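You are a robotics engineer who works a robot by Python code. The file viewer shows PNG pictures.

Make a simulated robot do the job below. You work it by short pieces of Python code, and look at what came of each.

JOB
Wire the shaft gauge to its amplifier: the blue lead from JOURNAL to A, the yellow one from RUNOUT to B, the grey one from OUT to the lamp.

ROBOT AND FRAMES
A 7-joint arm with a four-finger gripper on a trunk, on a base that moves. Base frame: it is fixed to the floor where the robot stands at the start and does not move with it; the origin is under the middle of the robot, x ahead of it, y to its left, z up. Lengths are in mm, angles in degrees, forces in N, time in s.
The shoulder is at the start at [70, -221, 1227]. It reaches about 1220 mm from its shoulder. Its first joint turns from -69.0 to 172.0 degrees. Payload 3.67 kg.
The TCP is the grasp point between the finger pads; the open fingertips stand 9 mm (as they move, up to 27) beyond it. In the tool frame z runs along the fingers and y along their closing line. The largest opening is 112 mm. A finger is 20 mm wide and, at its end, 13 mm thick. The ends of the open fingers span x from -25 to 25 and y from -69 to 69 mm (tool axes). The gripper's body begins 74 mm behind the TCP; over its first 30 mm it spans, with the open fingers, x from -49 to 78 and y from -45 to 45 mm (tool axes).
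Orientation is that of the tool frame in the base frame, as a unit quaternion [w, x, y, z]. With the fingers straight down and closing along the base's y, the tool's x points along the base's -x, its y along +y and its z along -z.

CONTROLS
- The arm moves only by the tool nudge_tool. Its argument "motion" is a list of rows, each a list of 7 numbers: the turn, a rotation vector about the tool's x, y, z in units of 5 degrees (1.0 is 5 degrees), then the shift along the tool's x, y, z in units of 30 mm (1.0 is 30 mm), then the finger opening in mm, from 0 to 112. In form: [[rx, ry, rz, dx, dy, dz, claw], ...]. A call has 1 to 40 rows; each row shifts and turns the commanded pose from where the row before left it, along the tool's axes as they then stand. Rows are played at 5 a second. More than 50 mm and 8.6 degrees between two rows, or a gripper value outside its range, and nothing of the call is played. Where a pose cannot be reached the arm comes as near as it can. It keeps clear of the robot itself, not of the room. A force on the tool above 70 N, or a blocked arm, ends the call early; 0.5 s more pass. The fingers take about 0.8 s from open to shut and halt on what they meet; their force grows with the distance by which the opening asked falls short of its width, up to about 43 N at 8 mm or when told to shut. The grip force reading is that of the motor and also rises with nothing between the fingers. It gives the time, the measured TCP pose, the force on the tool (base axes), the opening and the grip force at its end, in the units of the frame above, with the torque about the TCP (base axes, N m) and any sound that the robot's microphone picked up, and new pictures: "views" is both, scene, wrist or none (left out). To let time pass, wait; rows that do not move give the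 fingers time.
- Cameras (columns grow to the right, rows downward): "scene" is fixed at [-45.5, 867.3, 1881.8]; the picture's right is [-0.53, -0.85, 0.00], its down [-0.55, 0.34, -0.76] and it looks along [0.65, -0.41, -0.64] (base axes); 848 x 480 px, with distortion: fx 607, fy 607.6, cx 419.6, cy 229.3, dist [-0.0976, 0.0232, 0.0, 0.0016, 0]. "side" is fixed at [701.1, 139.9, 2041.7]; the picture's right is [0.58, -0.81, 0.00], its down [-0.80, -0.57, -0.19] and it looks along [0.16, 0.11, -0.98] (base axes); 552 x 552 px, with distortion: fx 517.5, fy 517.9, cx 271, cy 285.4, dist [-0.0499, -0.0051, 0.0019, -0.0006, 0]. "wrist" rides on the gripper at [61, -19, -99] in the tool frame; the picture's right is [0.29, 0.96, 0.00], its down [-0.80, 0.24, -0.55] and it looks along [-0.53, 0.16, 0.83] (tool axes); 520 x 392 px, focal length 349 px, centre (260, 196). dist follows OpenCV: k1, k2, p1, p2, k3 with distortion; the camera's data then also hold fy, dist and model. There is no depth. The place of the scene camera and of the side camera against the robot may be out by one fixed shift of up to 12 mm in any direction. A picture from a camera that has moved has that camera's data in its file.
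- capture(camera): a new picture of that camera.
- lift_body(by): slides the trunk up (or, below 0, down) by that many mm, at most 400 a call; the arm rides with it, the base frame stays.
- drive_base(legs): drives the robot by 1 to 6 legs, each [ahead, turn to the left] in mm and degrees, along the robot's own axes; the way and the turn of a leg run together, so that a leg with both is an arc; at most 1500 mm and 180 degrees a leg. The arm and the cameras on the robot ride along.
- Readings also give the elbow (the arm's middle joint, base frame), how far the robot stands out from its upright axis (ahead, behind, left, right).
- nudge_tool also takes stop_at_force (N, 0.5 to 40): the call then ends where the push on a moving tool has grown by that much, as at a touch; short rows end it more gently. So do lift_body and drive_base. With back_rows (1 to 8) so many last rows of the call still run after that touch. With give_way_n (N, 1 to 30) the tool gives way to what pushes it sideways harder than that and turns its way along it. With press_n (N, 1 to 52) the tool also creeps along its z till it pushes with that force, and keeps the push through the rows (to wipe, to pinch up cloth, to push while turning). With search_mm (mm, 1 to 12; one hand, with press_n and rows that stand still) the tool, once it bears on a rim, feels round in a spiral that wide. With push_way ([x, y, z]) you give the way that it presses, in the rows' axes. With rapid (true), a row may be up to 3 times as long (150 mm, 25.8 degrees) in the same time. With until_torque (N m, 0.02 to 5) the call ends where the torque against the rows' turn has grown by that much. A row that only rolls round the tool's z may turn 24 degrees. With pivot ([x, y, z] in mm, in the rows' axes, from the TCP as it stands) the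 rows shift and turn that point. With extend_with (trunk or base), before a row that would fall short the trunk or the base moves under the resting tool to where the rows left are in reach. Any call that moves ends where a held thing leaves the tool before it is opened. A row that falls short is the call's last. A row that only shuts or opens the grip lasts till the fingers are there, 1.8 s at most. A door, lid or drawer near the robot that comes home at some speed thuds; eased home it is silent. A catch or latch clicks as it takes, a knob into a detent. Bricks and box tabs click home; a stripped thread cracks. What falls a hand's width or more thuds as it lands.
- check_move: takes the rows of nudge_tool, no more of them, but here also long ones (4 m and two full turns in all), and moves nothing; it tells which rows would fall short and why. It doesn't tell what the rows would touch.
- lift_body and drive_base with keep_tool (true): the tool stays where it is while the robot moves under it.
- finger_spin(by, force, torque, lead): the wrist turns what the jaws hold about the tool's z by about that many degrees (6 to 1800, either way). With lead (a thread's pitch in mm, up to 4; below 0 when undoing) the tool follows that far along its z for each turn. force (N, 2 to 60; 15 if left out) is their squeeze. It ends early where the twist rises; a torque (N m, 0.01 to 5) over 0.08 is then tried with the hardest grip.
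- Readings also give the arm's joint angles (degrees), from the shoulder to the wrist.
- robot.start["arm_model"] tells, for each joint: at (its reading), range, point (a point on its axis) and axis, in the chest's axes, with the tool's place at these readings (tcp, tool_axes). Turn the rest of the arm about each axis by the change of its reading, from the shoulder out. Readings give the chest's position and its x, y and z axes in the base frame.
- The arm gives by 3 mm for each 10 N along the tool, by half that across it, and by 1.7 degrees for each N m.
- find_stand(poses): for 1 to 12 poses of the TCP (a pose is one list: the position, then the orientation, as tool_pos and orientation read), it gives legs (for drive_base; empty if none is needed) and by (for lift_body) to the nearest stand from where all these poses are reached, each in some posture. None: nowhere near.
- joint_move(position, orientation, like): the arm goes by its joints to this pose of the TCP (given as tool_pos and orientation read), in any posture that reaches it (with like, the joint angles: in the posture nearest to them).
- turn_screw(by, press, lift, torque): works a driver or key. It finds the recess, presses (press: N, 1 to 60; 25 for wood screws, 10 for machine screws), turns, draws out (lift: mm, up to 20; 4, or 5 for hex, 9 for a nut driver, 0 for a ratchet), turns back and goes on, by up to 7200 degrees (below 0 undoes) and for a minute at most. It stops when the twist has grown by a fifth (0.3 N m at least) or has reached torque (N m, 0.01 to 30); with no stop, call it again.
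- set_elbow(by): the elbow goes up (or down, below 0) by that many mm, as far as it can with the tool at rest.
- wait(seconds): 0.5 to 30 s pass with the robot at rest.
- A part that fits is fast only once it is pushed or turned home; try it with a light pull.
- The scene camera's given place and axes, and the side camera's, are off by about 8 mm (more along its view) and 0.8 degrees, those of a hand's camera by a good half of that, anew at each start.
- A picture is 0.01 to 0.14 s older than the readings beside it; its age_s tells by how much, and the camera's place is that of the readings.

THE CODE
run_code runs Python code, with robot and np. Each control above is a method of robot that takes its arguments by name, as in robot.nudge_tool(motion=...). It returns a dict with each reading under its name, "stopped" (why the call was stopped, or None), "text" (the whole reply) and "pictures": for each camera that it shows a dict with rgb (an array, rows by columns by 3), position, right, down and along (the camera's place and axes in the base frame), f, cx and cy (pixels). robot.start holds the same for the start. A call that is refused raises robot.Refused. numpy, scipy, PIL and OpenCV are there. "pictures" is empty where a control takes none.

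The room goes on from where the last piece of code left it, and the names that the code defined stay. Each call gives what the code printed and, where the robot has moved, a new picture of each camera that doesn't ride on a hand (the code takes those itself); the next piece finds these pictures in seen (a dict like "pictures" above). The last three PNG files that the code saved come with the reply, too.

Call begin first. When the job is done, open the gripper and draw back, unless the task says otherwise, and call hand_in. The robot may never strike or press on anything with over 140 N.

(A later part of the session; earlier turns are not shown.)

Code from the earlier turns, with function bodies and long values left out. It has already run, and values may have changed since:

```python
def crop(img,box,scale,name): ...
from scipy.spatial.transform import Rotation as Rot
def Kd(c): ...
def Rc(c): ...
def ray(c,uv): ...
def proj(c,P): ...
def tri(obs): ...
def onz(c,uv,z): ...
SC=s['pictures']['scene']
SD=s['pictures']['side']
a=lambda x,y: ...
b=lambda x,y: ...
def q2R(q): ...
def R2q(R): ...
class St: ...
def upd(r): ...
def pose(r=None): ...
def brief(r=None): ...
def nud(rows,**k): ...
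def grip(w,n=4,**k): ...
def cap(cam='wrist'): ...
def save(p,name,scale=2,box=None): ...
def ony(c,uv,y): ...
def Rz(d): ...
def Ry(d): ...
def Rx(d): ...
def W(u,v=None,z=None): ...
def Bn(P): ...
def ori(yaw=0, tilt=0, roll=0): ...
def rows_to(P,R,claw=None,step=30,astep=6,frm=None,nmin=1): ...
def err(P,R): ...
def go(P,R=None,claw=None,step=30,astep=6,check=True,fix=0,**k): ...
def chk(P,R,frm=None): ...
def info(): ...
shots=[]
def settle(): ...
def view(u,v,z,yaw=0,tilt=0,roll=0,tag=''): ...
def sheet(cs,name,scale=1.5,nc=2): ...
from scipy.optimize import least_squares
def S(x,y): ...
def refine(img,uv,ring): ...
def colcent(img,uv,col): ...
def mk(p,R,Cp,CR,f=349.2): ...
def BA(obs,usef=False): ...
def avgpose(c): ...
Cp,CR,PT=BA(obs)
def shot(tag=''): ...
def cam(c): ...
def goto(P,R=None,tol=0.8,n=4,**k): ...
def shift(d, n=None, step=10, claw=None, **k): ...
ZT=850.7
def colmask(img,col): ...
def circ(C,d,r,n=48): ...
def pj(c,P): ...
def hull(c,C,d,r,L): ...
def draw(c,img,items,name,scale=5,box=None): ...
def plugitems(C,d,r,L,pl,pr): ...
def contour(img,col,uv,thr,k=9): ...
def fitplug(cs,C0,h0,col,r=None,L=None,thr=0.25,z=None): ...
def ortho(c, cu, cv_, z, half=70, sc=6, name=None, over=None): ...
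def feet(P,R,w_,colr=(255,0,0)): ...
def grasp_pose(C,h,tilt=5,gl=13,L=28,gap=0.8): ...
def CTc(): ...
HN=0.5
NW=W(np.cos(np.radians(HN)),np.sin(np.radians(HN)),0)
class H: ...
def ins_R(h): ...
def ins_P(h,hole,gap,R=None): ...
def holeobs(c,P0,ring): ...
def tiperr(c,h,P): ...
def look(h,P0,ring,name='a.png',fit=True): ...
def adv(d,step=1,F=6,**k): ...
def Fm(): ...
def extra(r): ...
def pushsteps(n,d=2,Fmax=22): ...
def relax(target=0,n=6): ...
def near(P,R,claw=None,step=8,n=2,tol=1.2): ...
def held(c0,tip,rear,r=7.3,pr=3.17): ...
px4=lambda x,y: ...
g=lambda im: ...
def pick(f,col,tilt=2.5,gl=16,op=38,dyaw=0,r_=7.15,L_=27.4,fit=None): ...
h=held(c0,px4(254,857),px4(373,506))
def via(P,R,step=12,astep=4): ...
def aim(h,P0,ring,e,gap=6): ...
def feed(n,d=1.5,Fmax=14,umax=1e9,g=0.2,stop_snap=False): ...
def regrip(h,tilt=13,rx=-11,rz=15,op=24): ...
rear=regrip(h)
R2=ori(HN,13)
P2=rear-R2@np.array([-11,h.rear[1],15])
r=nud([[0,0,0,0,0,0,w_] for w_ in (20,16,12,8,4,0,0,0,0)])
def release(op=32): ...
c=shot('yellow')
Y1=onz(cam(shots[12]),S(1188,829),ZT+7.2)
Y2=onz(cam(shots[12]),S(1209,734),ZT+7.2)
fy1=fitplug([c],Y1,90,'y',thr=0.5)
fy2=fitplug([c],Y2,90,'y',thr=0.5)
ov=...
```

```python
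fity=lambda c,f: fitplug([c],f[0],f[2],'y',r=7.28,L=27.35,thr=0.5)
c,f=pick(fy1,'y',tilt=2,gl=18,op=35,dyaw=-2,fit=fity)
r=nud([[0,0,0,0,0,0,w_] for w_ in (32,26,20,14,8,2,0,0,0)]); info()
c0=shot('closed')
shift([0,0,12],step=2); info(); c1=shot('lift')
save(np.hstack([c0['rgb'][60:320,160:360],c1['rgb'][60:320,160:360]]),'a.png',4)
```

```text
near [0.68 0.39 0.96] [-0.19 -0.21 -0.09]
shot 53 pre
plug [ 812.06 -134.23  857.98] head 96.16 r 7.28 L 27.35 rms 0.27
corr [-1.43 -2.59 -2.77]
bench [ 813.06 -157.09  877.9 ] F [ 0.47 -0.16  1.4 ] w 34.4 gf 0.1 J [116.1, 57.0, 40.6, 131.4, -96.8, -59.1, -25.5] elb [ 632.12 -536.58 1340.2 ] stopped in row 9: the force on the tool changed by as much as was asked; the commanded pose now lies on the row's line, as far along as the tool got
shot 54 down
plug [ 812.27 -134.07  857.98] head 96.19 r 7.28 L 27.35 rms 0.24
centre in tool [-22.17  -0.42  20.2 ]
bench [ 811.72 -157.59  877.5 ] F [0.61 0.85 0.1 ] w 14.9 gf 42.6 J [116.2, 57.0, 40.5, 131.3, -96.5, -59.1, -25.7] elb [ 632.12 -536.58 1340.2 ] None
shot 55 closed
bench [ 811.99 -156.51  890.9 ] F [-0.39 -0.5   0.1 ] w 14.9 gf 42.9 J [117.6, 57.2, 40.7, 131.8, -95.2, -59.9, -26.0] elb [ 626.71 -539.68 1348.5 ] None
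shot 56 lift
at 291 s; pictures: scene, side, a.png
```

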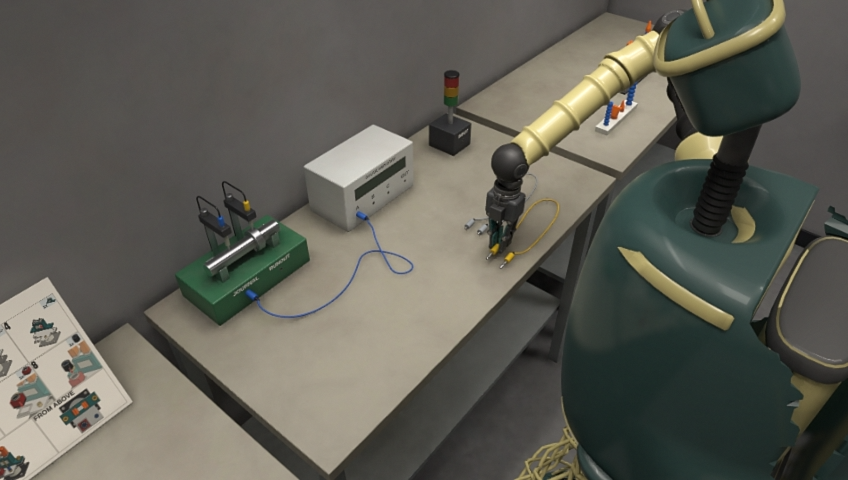

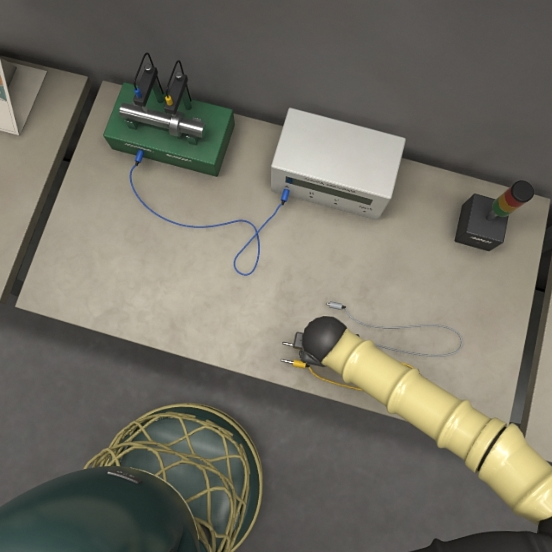

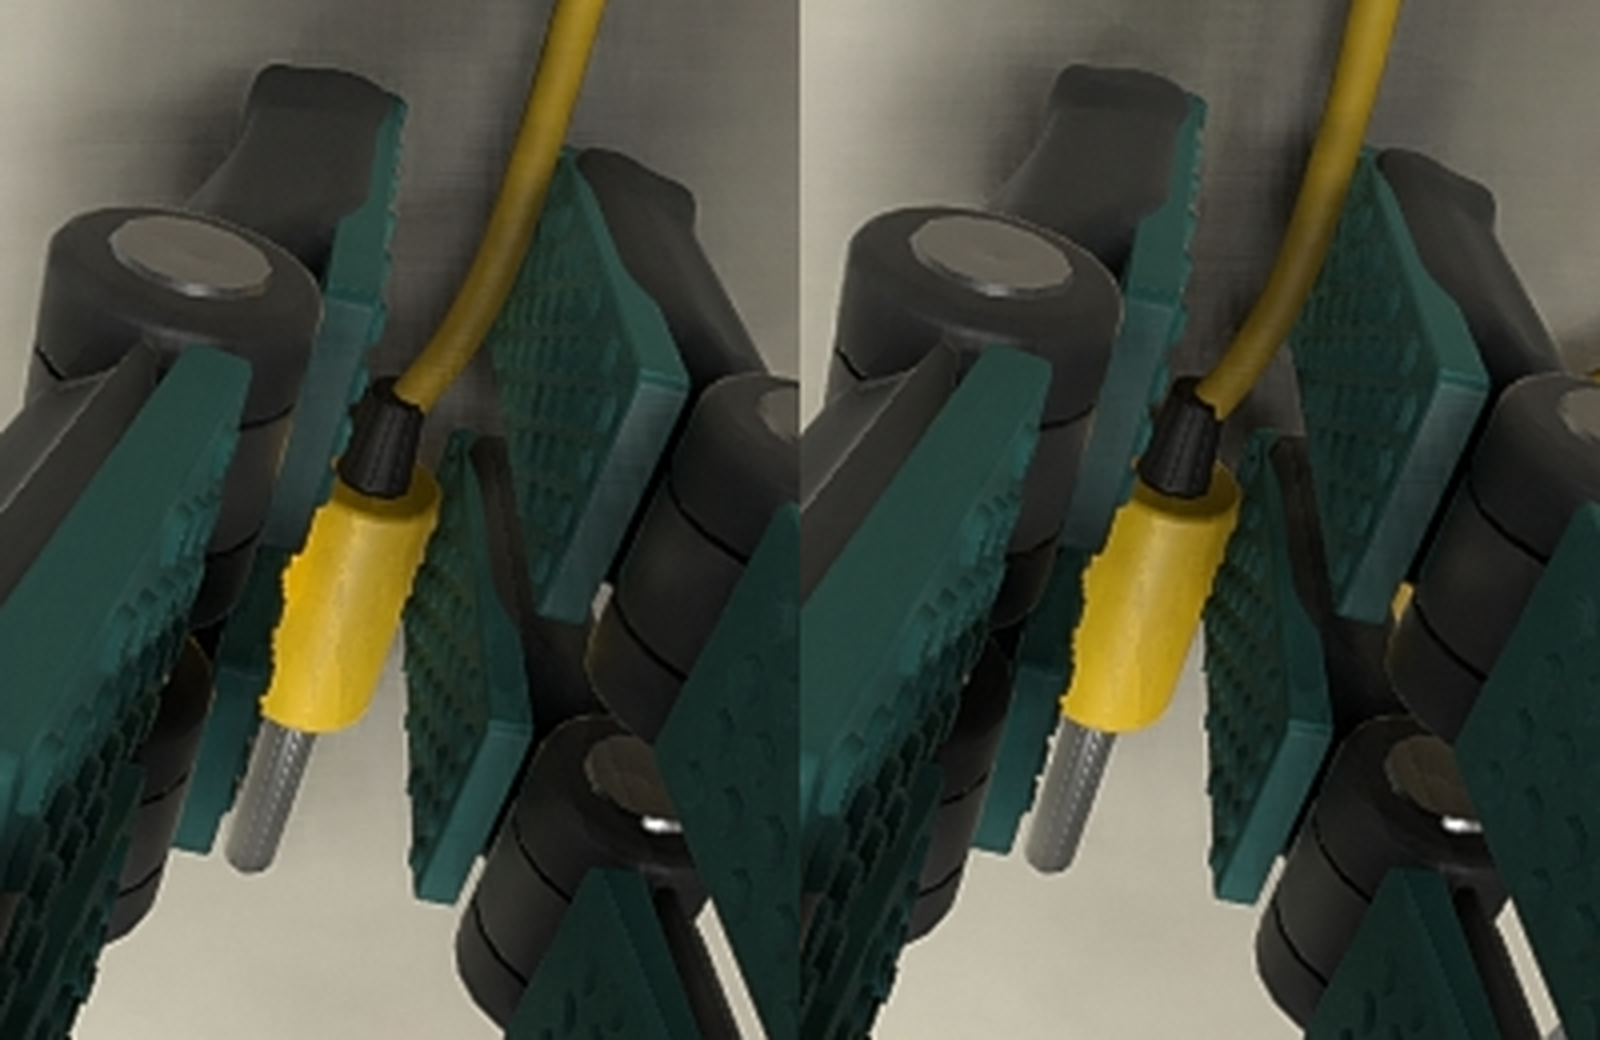

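```python
h=held(c0,px4(250,849),px4(381,484)); Ri=ins_R(h)
via(W(830,-130,950),ori(90,2))
via(W(850,100,970),ori(80,2))
save(cap('scene'),'a.png',2.5,(200,130,620,430))
via(W(930,230,970),ori(50,2))
```

```text
ball [-66.49   0.96  21.63] rear [-10.96   1.81  20.  ] len 55.56 d [-1.   -0.02  0.03] tilt 1.68 yaw -0.88
bench [ 831.38 -131.06  949.5 ] F [-0.15  0.48  0.1 ] w 14.9 gf 42.9 J [122.1, 54.6, 44.3, 131.0, -86.8, -62.5, -22.7] elb [ 635.69 -525.65 1377.1 ] None
bench [850.64 100.28 968.6 ] F [ 0.03 -0.22  0.6 ] w 14.9 gf 43.1 J [115.6, 26.7, 56.9, 123.8, -81.4, -58.9, 7.2] elb [ 793.14 -324.92 1423.  ] None
bench [928.92 231.59 970.8 ] F [-0.89 -0.43 -1.1 ] w 14.9 gf 42.9 J [112.8, 11.7, 60.1, 105.9, -74.4, -59.3, 33.4] elb [ 835.47 -193.22 1416.3 ] None
at 300 s; pictures: scene, side, a.png
```

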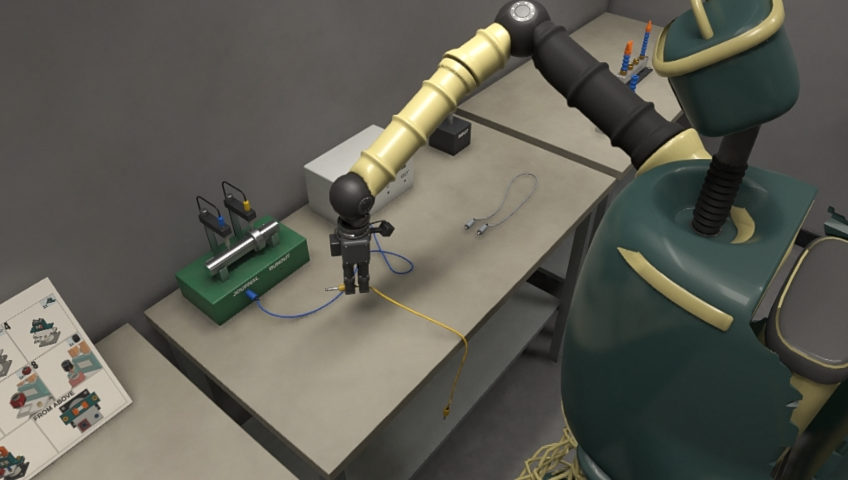

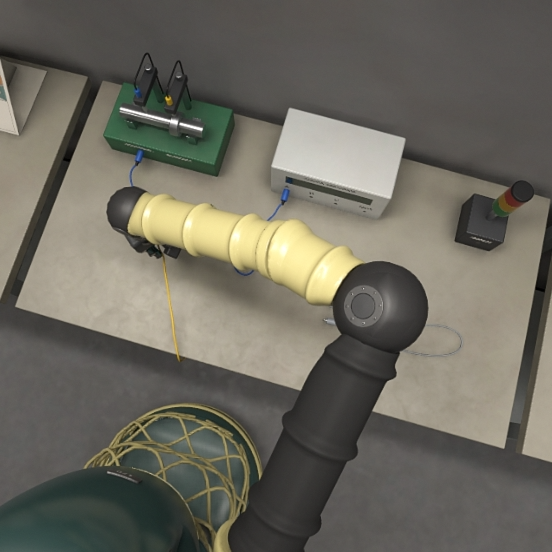

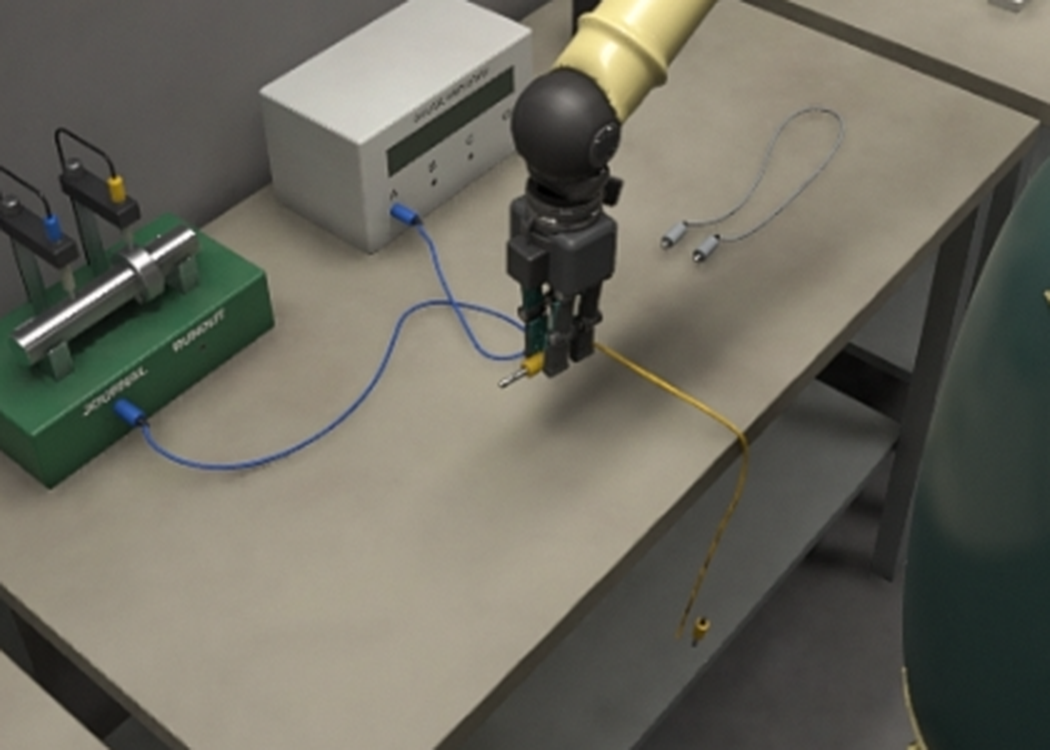

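```python
r=upd(robot.lift_body(by=140)); info()
print(chk(W(700,200,1270),ori(30,10)))
via(W(780,220,1200),ori(40,5),step=10)
via(W(700,200,1280),ori(30,10),step=8)
print(chk(W(700,200,1600),ori(20,25)))
```

```text
bench [ 930.11  230.75 1109.8 ] F [-0.69  0.13 -0.3 ] w 14.9 gf 42.5 J [112.5, 11.6, 60.1, 105.6, -74.1, -59.8, 33.1] elb [ 837.4  -193.14 1549.9 ] None
every row is in reach
bench [ 778.33  218.76 1200.9 ] F [-0.09  0.03 -1.1 ] w 14.9 gf 42.9 J [125.5, 14.2, 64.6, 125.9, -72.7, -57.1, 59.5] elb [ 779.39 -212.74 1657.4 ] None
bench [ 701.31  201.09 1279.8 ] F [ 0.29  0.53 -0.2 ] w 14.9 gf 42.9 J [135.4, 17.6, 71.1, 135.5, -69.1, -57.0, 76.3] elb [ 718.59 -238.89 1721.6 ] None
every row is in reach
at 313 s; pictures: scene, side
```

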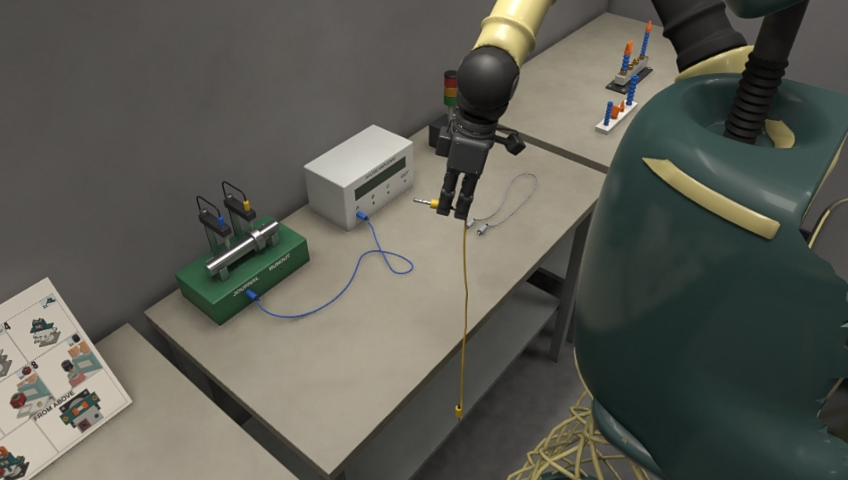

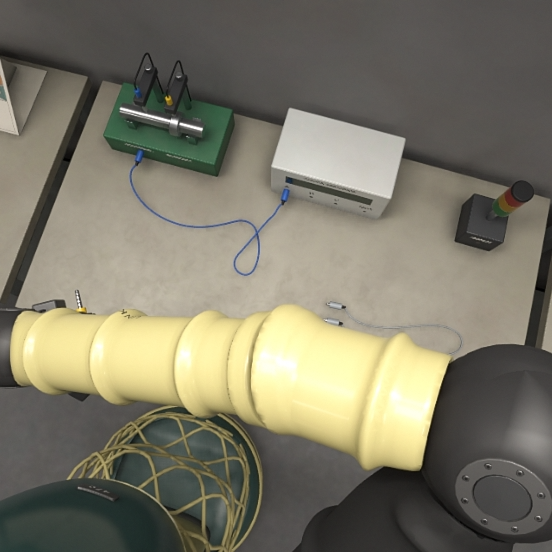

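```python
sc=seen['scene']
# scene camera correction from points known by the wrist camera
K3=[(PT['B'],a(670,459)),(PT['C'],a(715,427)),(PT['OUT'],a(765,392)),(PT['A'],a(624,492)),(PT['JOU'],a(295,727)),(PT['RUN'],a(394,657)),(W(886.6,422.7,857.8),(311,378)),(W(847.3,421.2,857.8),(325,388)),(fy1[0],a(1036,603)),(fy2[0],a(1077,620))]
K4=[(PT['A'],b(716,400)),(PT['B'],b(778,417)),(PT['C'],b(839,434)),(PT['OUT'],b(911,453)),(W(886.6,422.7,857.8),b(214,550)),(W(847.3,421.2,857.8),b(202,589)),(fy1[0],b(757,792)),(fy2[0],b(749,833))]
def fixcam(c,K):
    def mkc(x):
        M=Rc(c)@Rot.from_rotvec(np.radians(x[3:])).as_matrix(); d=dict(c); d.update(position=c['position']+x[:3],right=M[:,0],down=M[:,1],along=M[:,2]); d.pop('rgb'); return d
    o=least_squares(lambda x:np.r_[((proj(mkc(x),np.array([k[0] for k in K]))-[k[1] for k in K])/0.5).ravel(),x[:3]/12,x[3:]/0.8],np.zeros(6)); print(o.x,np.abs(o.fun[:-6]).max()*.5); return mkc(o.x)
SCc=fixcam(SC,K3); SDc=fixcam(SD,K4)
def onvert(c,uv,xy):
    o,v=ray(c,uv); t=((np.array(xy[:2])-o[:2])@v[:2])/(v[:2]@v[:2]); return o+v*t
p,R=pose(); top=p+R@np.array([12,0,30])
print('plug',Bn(onvert(SCc,(459,411),top)),'top',Bn(top))
print('edge',Bn(onz(SDc,b(39,691),ZT)),Bn(onz(SDc,b(1260,1045),ZT)))
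r=upd(robot.set_elbow(by=-90)); info()
```

```text
[-11.54  12.34  -2.44   0.02  -0.89   0.12] 0.4211197554798787
[-11.09   8.22   3.47   0.1    0.31   0.16] 0.6957317612810243
plug [678.5  186.41 658.86] top [ 695.51  197.81 1248.18]
edge [712.9  539.39 850.7 ] [ 719.37 -632.65  850.7 ]
bench [ 700.97  201.63 1280.1 ] F [-0.25 -0.12 -0.2 ] w 14.9 gf 42.2 J [123.8, 20.3, 80.6, 135.5, -74.9, -68.5, 80.5] elb [ 768.6  -264.99 1645.6 ] None
at 316 s; pictures: scene, side
```

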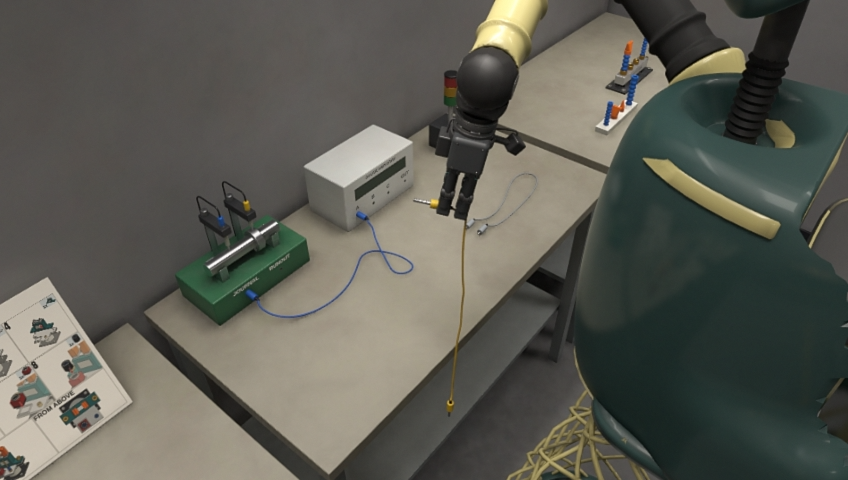

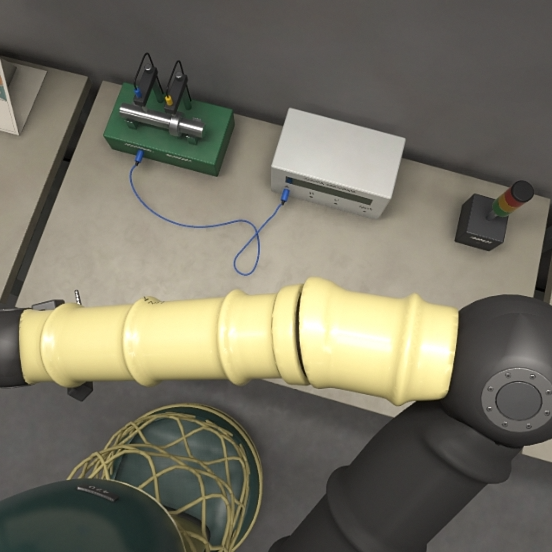

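```python
via(W(685,220,1380),ori(25,15),step=8)
via(W(685,220,1585),ori(20,25),step=8)
upd(robot.wait(seconds=3)); info()
```

```text
bench [ 686.42  218.31 1379.8 ] F [-0.38  0.13 -0.5 ] w 14.9 gf 42.4 J [132.0, 20.3, 87.7, 132.7, -67.4, -72.0, 84.5] elb [ 725.92 -264.18 1706.  ] None
bench [ 684.33  220.51 1584.6 ] F [-0.27  1.05 -0.5 ] w 14.9 gf 42.3 J [143.4, 23.5, 96.9, 119.5, -57.8, -83.5, 79.4] elb [ 640.09 -288.95 1766.  ] None
bench [ 684.87  220.54 1584.9 ] F [0.45 0.69 0.3 ] w 14.9 gf 42.6 J [143.4, 23.5, 96.9, 119.5, -57.8, -83.5, 79.3] elb [ 637.92 -290.32 1768.2 ] None
at 329 s; pictures: scene, side
```

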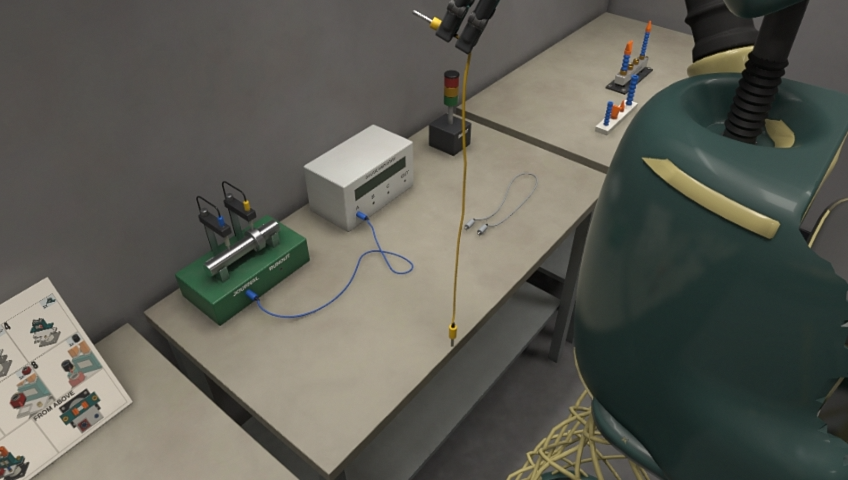

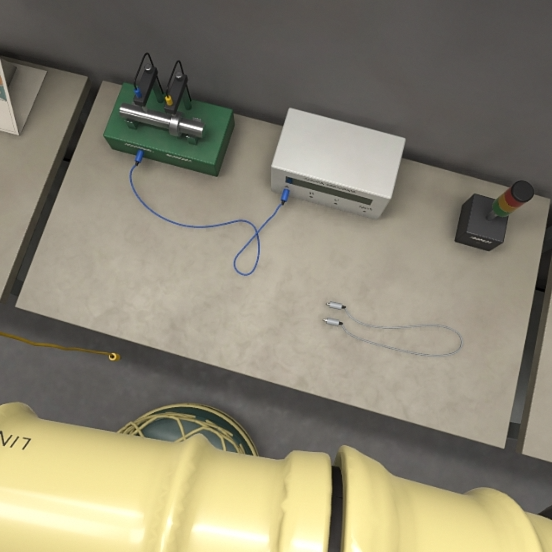

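```python
P,e_=tri([(SCc,(452.5,331)),(SDc,(113.5,356))]); print(Bn(P),e_)
print(Bn(onvert(SCc,(452.5,346),P)))
for nm,uv in (('blue loop',(245,274)),('blue loopL',(235,264)),('cross',(258,238)),('blue mid',(200,227)),('g1',(336,305)),('g2',(333,322))): print(nm,Bn(onz(SDc,uv,ZT+5)))
print(chk(W(1000,-90,1585),ori(0,25)))
```

```text
[672.48 233.4  990.68] [0.35 0.35]
[671.32 232.58 945.94]
blue loop [937.25  40.83 855.7 ]
blue loopL [953.78  70.5  855.7 ]
cross [1030.19   36.49  855.7 ]
blue mid [1017.5  177.9  855.7]
g1 [ 926.05 -183.87  855.7 ]
g2 [ 885.65 -187.38  855.7 ]
every row is in reach
at 331 s; pictures: scene, side
```

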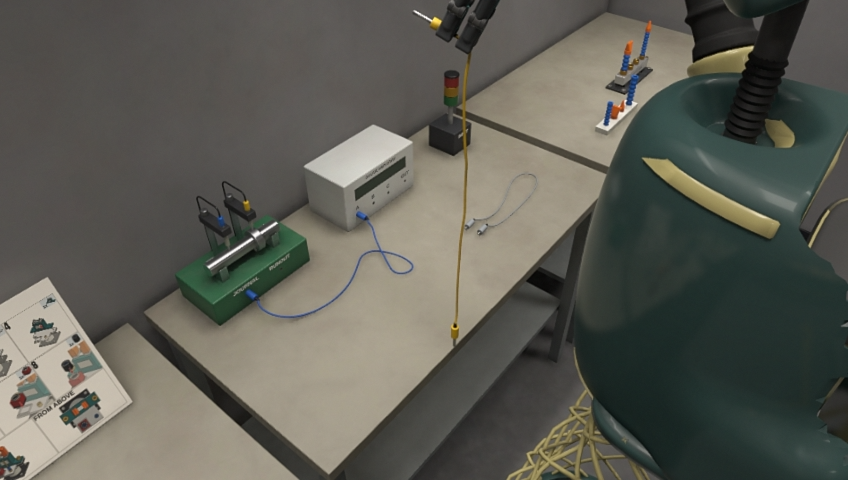

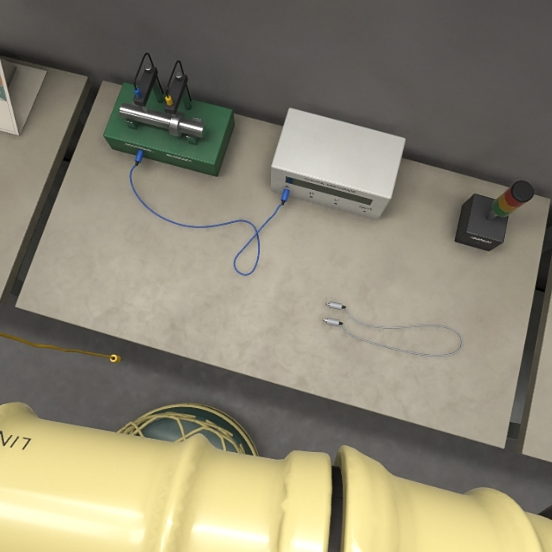

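```python
via(W(800,130,1585),ori(15,25),step=7)
via(W(1040,-90,1580),ori(10,25),step=9)
via(W(1040,-90,1520),ori(10,22),step=6)
upd(robot.wait(seconds=4))
save(cap('scene'),'a.png',2.5,(250,60,620,360))
```

```text
bench [ 800.98  129.54 1583.6 ] F [-0.4   0.67 -0.7 ] w 14.9 gf 43.0 J [138.4, 32.7, 91.4, 116.7, -64.7, -87.0, 70.5] elb [ 654.67 -367.24 1715.4 ] None
bench [1040.21  -89.4  1581.6 ] F [0.48 0.15 0.3 ] w 14.9 gf 43.0 J [129.0, 44.4, 84.0, 96.2, -76.2, -89.0, 41.6] elb [ 659.85 -452.21 1618.7 ] None
bench [1041.68  -87.9  1518.8 ] F [ 0.35  0.41 -0.7 ] w 14.9 gf 42.2 J [126.7, 45.6, 81.5, 99.8, -76.9, -86.9, 43.0] elb [ 663.53 -464.81 1597.9 ] None
at 350 s; pictures: scene, side, a.png
```

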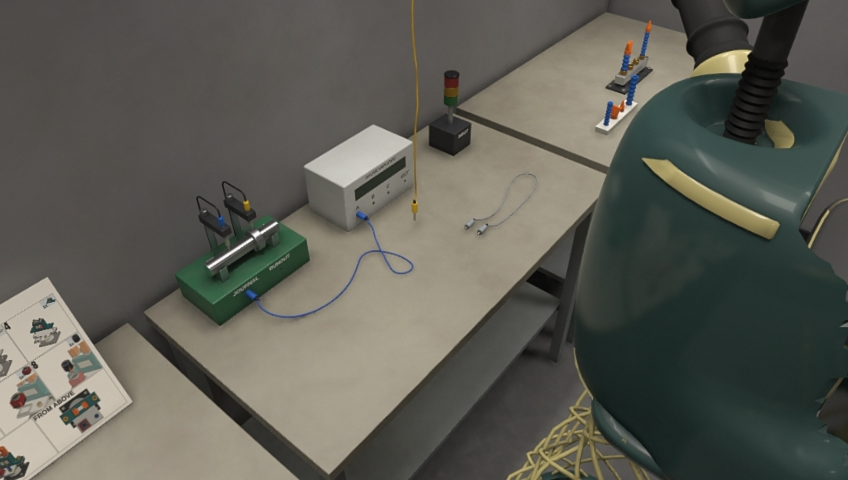

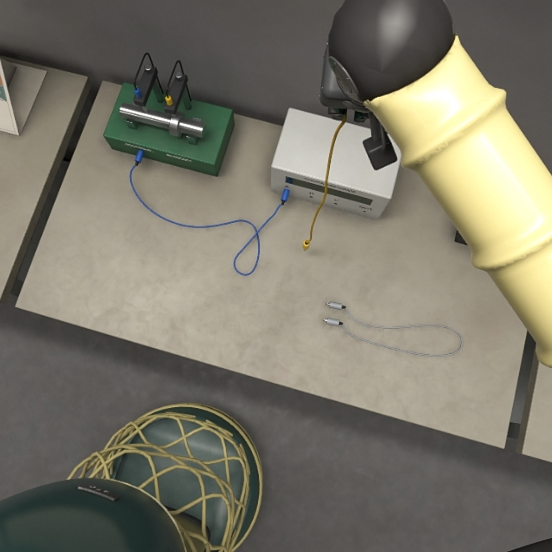

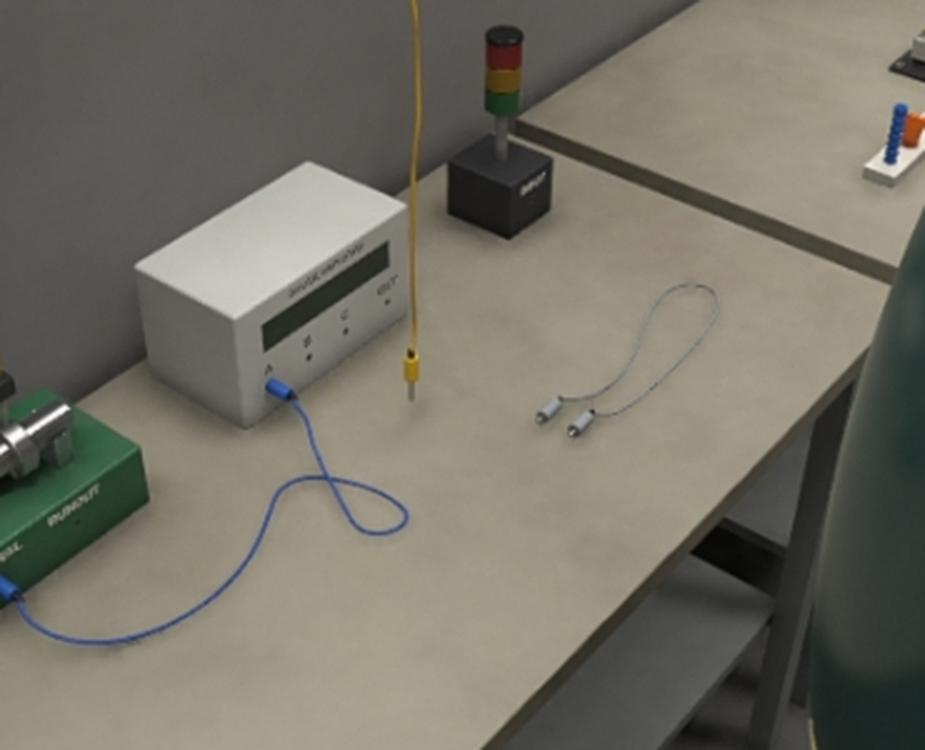

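```python
via(W(1040,-90,1486),ori(10,22),step=5)
via(W(970,-75,1470),ori(10,20),step=7)
via(W(910,-50,1405),ori(10,18),step=7)
save(cap('scene'),'a.png',2.5,(250,60,620,360))
via(W(880,10,1320),ori(10,15),step=7)
```

```text
bench [1038.57  -91.69 1486.2 ] F [0.2  0.88 0.  ] w 14.9 gf 42.7 J [125.4, 46.8, 80.3, 102.6, -78.4, -85.2, 44.1] elb [ 664.3  -472.06 1584.2 ] None
bench [ 970.72  -74.33 1470.2 ] F [-0.34  0.86 -0.8 ] w 14.9 gf 42.7 J [126.7, 49.2, 81.0, 111.5, -76.2, -86.5, 51.2] elb [ 646.01 -486.68 1587.1 ] None
bench [ 911.26  -50.14 1405.1 ] F [0.29 0.22 0.4 ] w 14.9 gf 43.0 J [125.4, 50.7, 79.7, 122.2, -77.6, -84.0, 60.0] elb [ 644.39 -495.96 1570.9 ] None
bench [ 879.49    8.48 1319.5 ] F [-0.05  0.76 -0.5 ] w 14.9 gf 43.2 J [120.4, 45.4, 77.6, 127.7, -81.7, -79.4, 69.7] elb [ 687.88 -462.34 1561.8 ] None
at 363 s; pictures: scene, side, a.png
```

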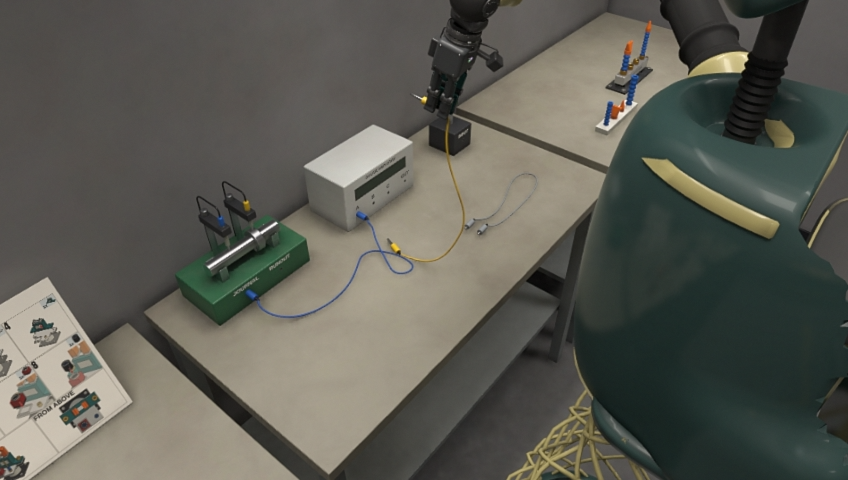

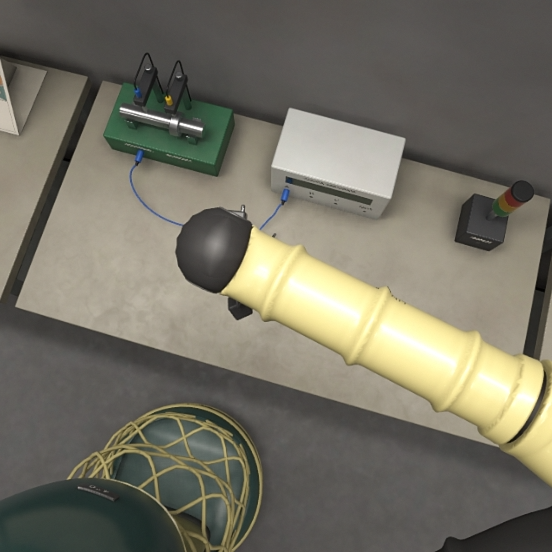

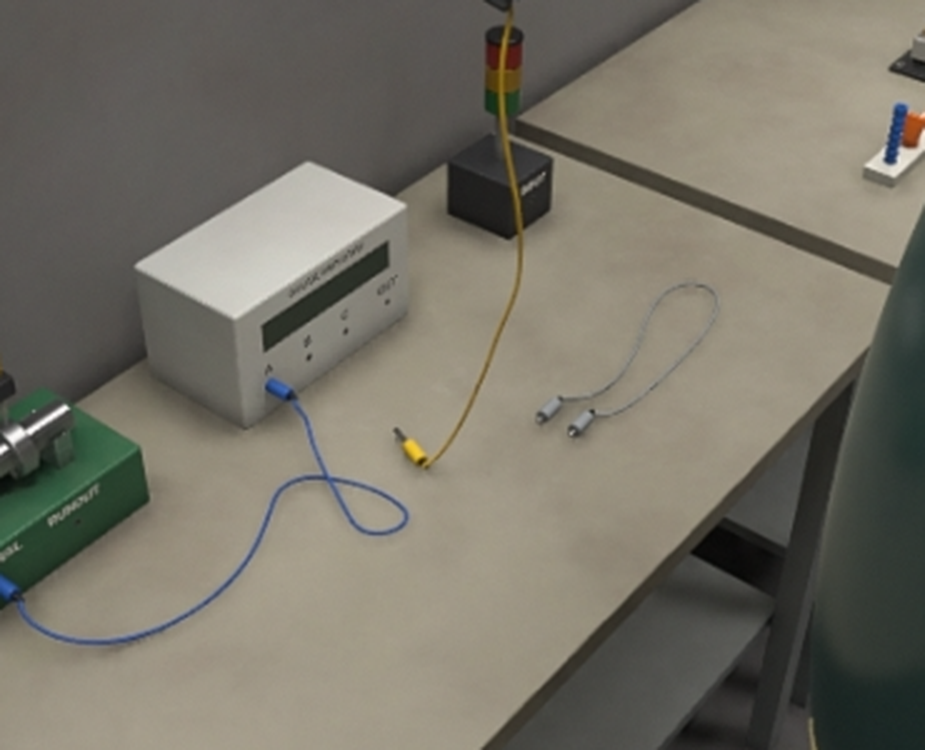

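```python
via(W(880,90,1230),ori(10,12),step=7)
save(cap('scene'),'a.png',2.5,(250,100,620,400))
via(W(920,170,1130),ori(8,8),step=7)
save(cap('scene'),'b.png',2.5,(250,100,620,400))
```

```text
bench [ 879.29   91.63 1231.6 ] F [ 0.09 -0.03 -0.1 ] w 14.9 gf 42.5 J [113.9, 34.2, 74.3, 125.6, -87.2, -75.0, 78.8] elb [ 767.54 -380.82 1541.7 ] None
bench [ 920.17  170.28 1129.4 ] F [-0.23 -0.35  0.3 ] w 14.9 gf 43.3 J [105.3, 23.0, 70.6, 114.5, -90.3, -70.8, 81.6] elb [ 830.5  -291.61 1485.5 ] None
at 372 s; pictures: scene, side, a.png, b.png
```

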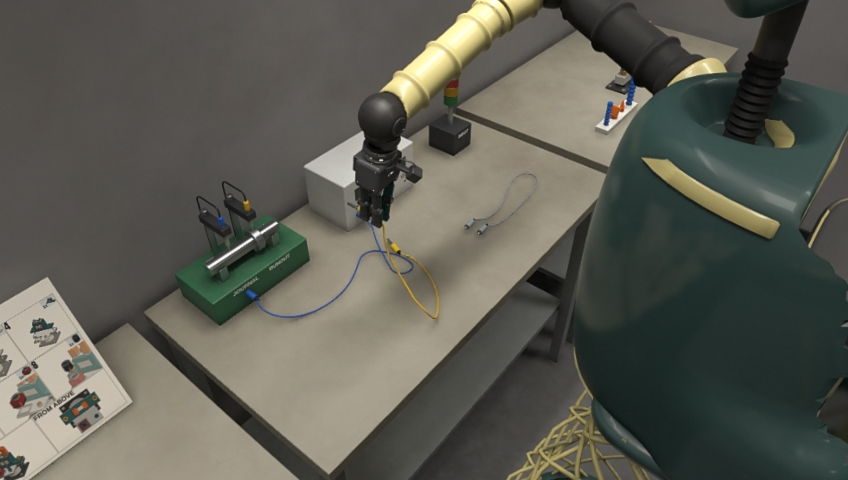

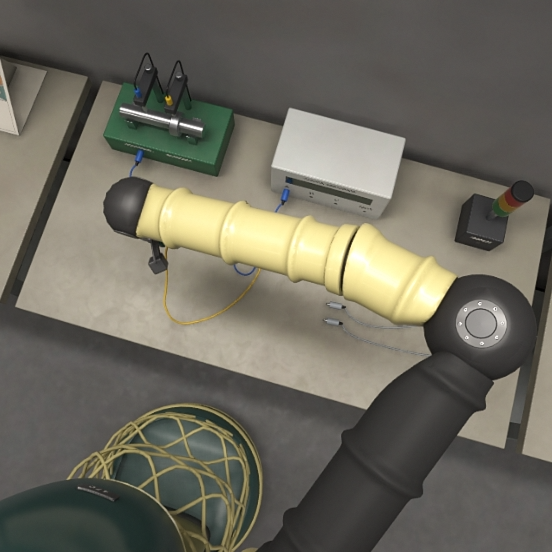

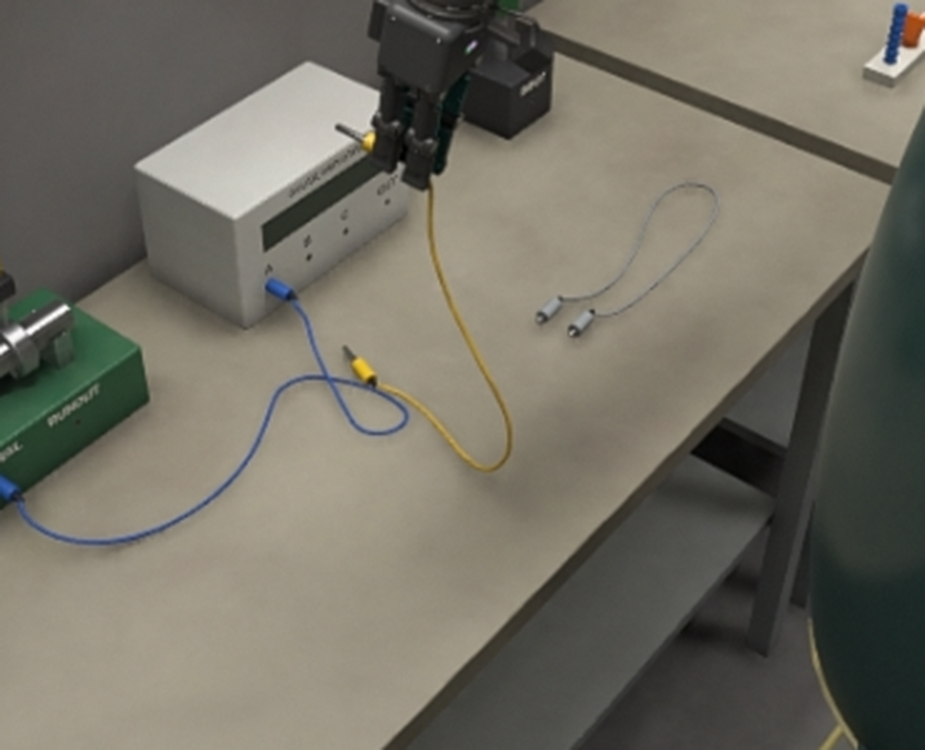

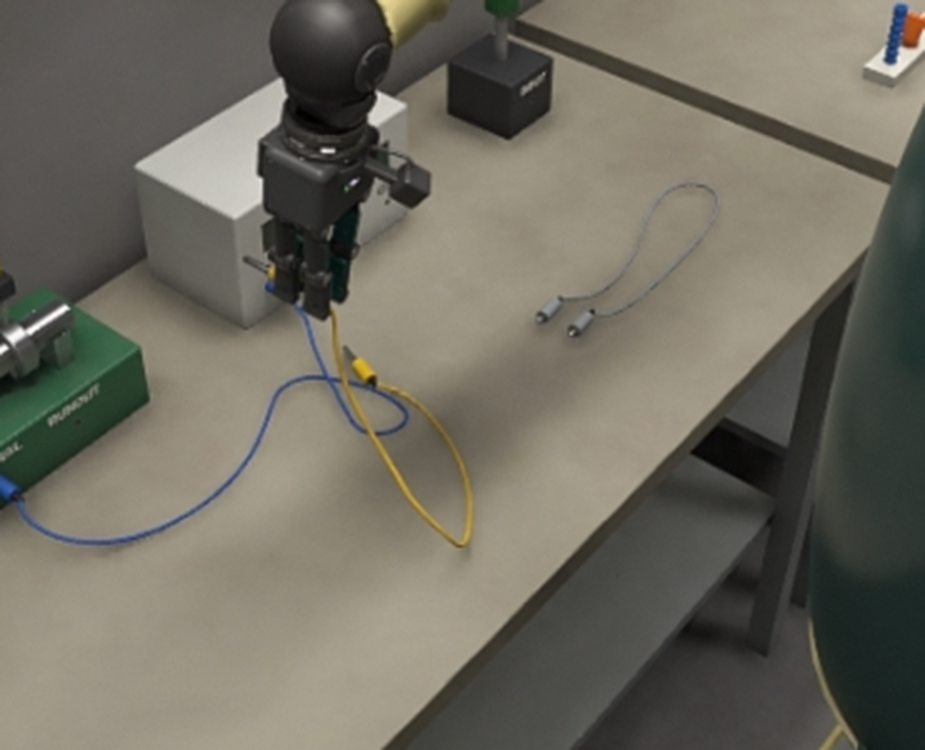

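```python
via(W(1000,245,1090),Ri,step=8)
r=upd(robot.lift_body(by=-70)); r=upd(robot.lift_body(by=-70)); info()
via(ins_P(h,PT['RUN'],35),Ri,step=8)
near(ins_P(h,PT['RUN'],15),Ri); settle()
e=look(h,PT['RUN'],True)
```

```text
bench [ 999.42  245.7  1088.7 ] F [ 0.15 -0.48 -0.5 ] w 14.9 gf 43.6 J [99.4, 12.5, 71.9, 94.4, -83.4, -73.0, 77.3] elb [ 862.41 -198.84 1443.2 ] None
bench [1000.17  245.44  949.5 ] F [ 0.49 -1.02  0.1 ] w 14.9 gf 43.1 J [99.2, 12.4, 72.1, 94.1, -83.2, -73.6, 77.1] elb [ 864.7  -197.73 1301.3 ] None
bench [1046.2   265.59  908.2 ] F [-0.09  0.03 -0.7 ] w 14.9 gf 42.9 J [95.1, 8.7, 71.0, 84.9, -84.7, -71.5, 72.3] elb [ 874.59 -163.06 1273.3 ] None
near [-0.3  -0.05  0.07] [ 0.02  0.3  -0.02]
shot 57 
hole [1152.08  266.6   892.03] [7.81 6.28] tip->hole [18.48 -0.17  0.  ]
at 383 s; pictures: scene, side, a.png
```

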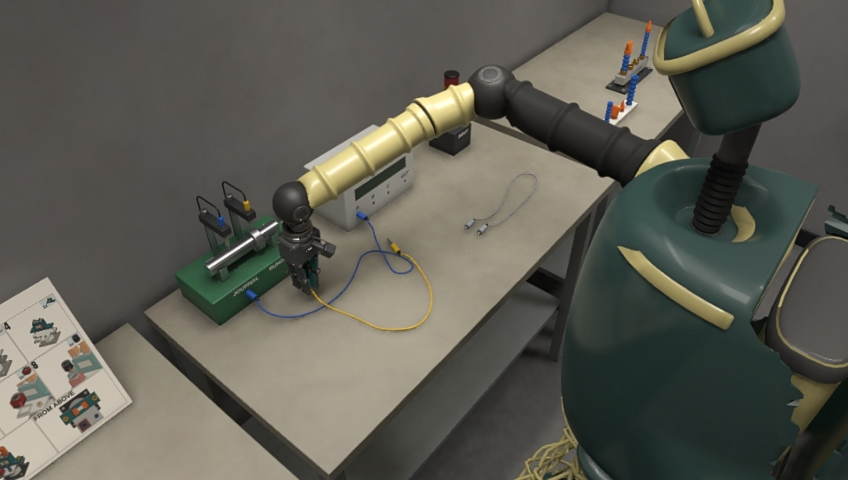

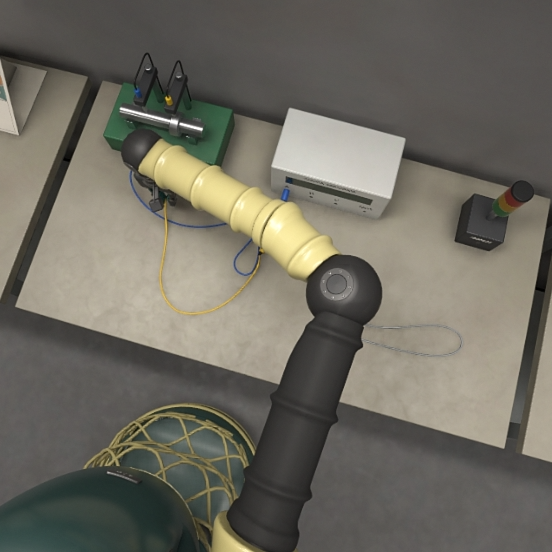

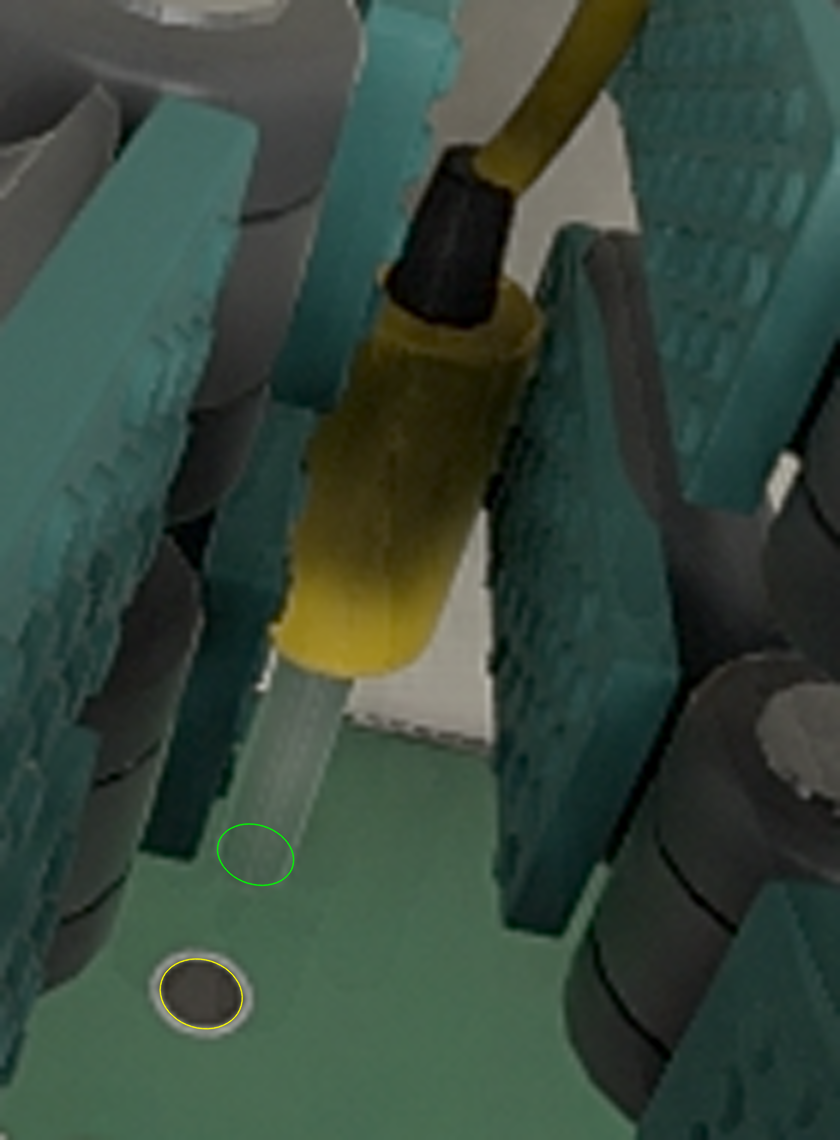

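```python
h.ball=h.ball+[0,0.35,0]
e=aim(h,PT['RUN'],True,e+[0,-0.35,-0.5],7)
shift([0,e[1],(e[2]-0.5)*0.7])
r=adv(15,step=0.8,F=5); extra(r); Fm()
e=look(h,PT['RUN'],True,'b.png',fit=False)
```

```text
shot 58 
hole [1152.07  266.81  891.98] [6.21 4.64] tip->hole [10.41 -0.1  -0.08]
bench [1091.13  265.16  912.  ] F [-2.04 -1.62 -4.5 ] w 14.9 gf 42.5 J [95.5, 6.7, 71.2, 77.3, -81.7, -73.1, 66.3] elb [ 874.6  -148.99 1260.4 ] None
  meanF [-1.08 -0.6  -3.25] M [-0.    0.17 -0.04] u [1091.07  264.97  911.8 ]
shot 59 
by pose tip->hole [-5.62 -1.02  1.1 ]
at 390 s; pictures: scene, side, a.png, b.png
```

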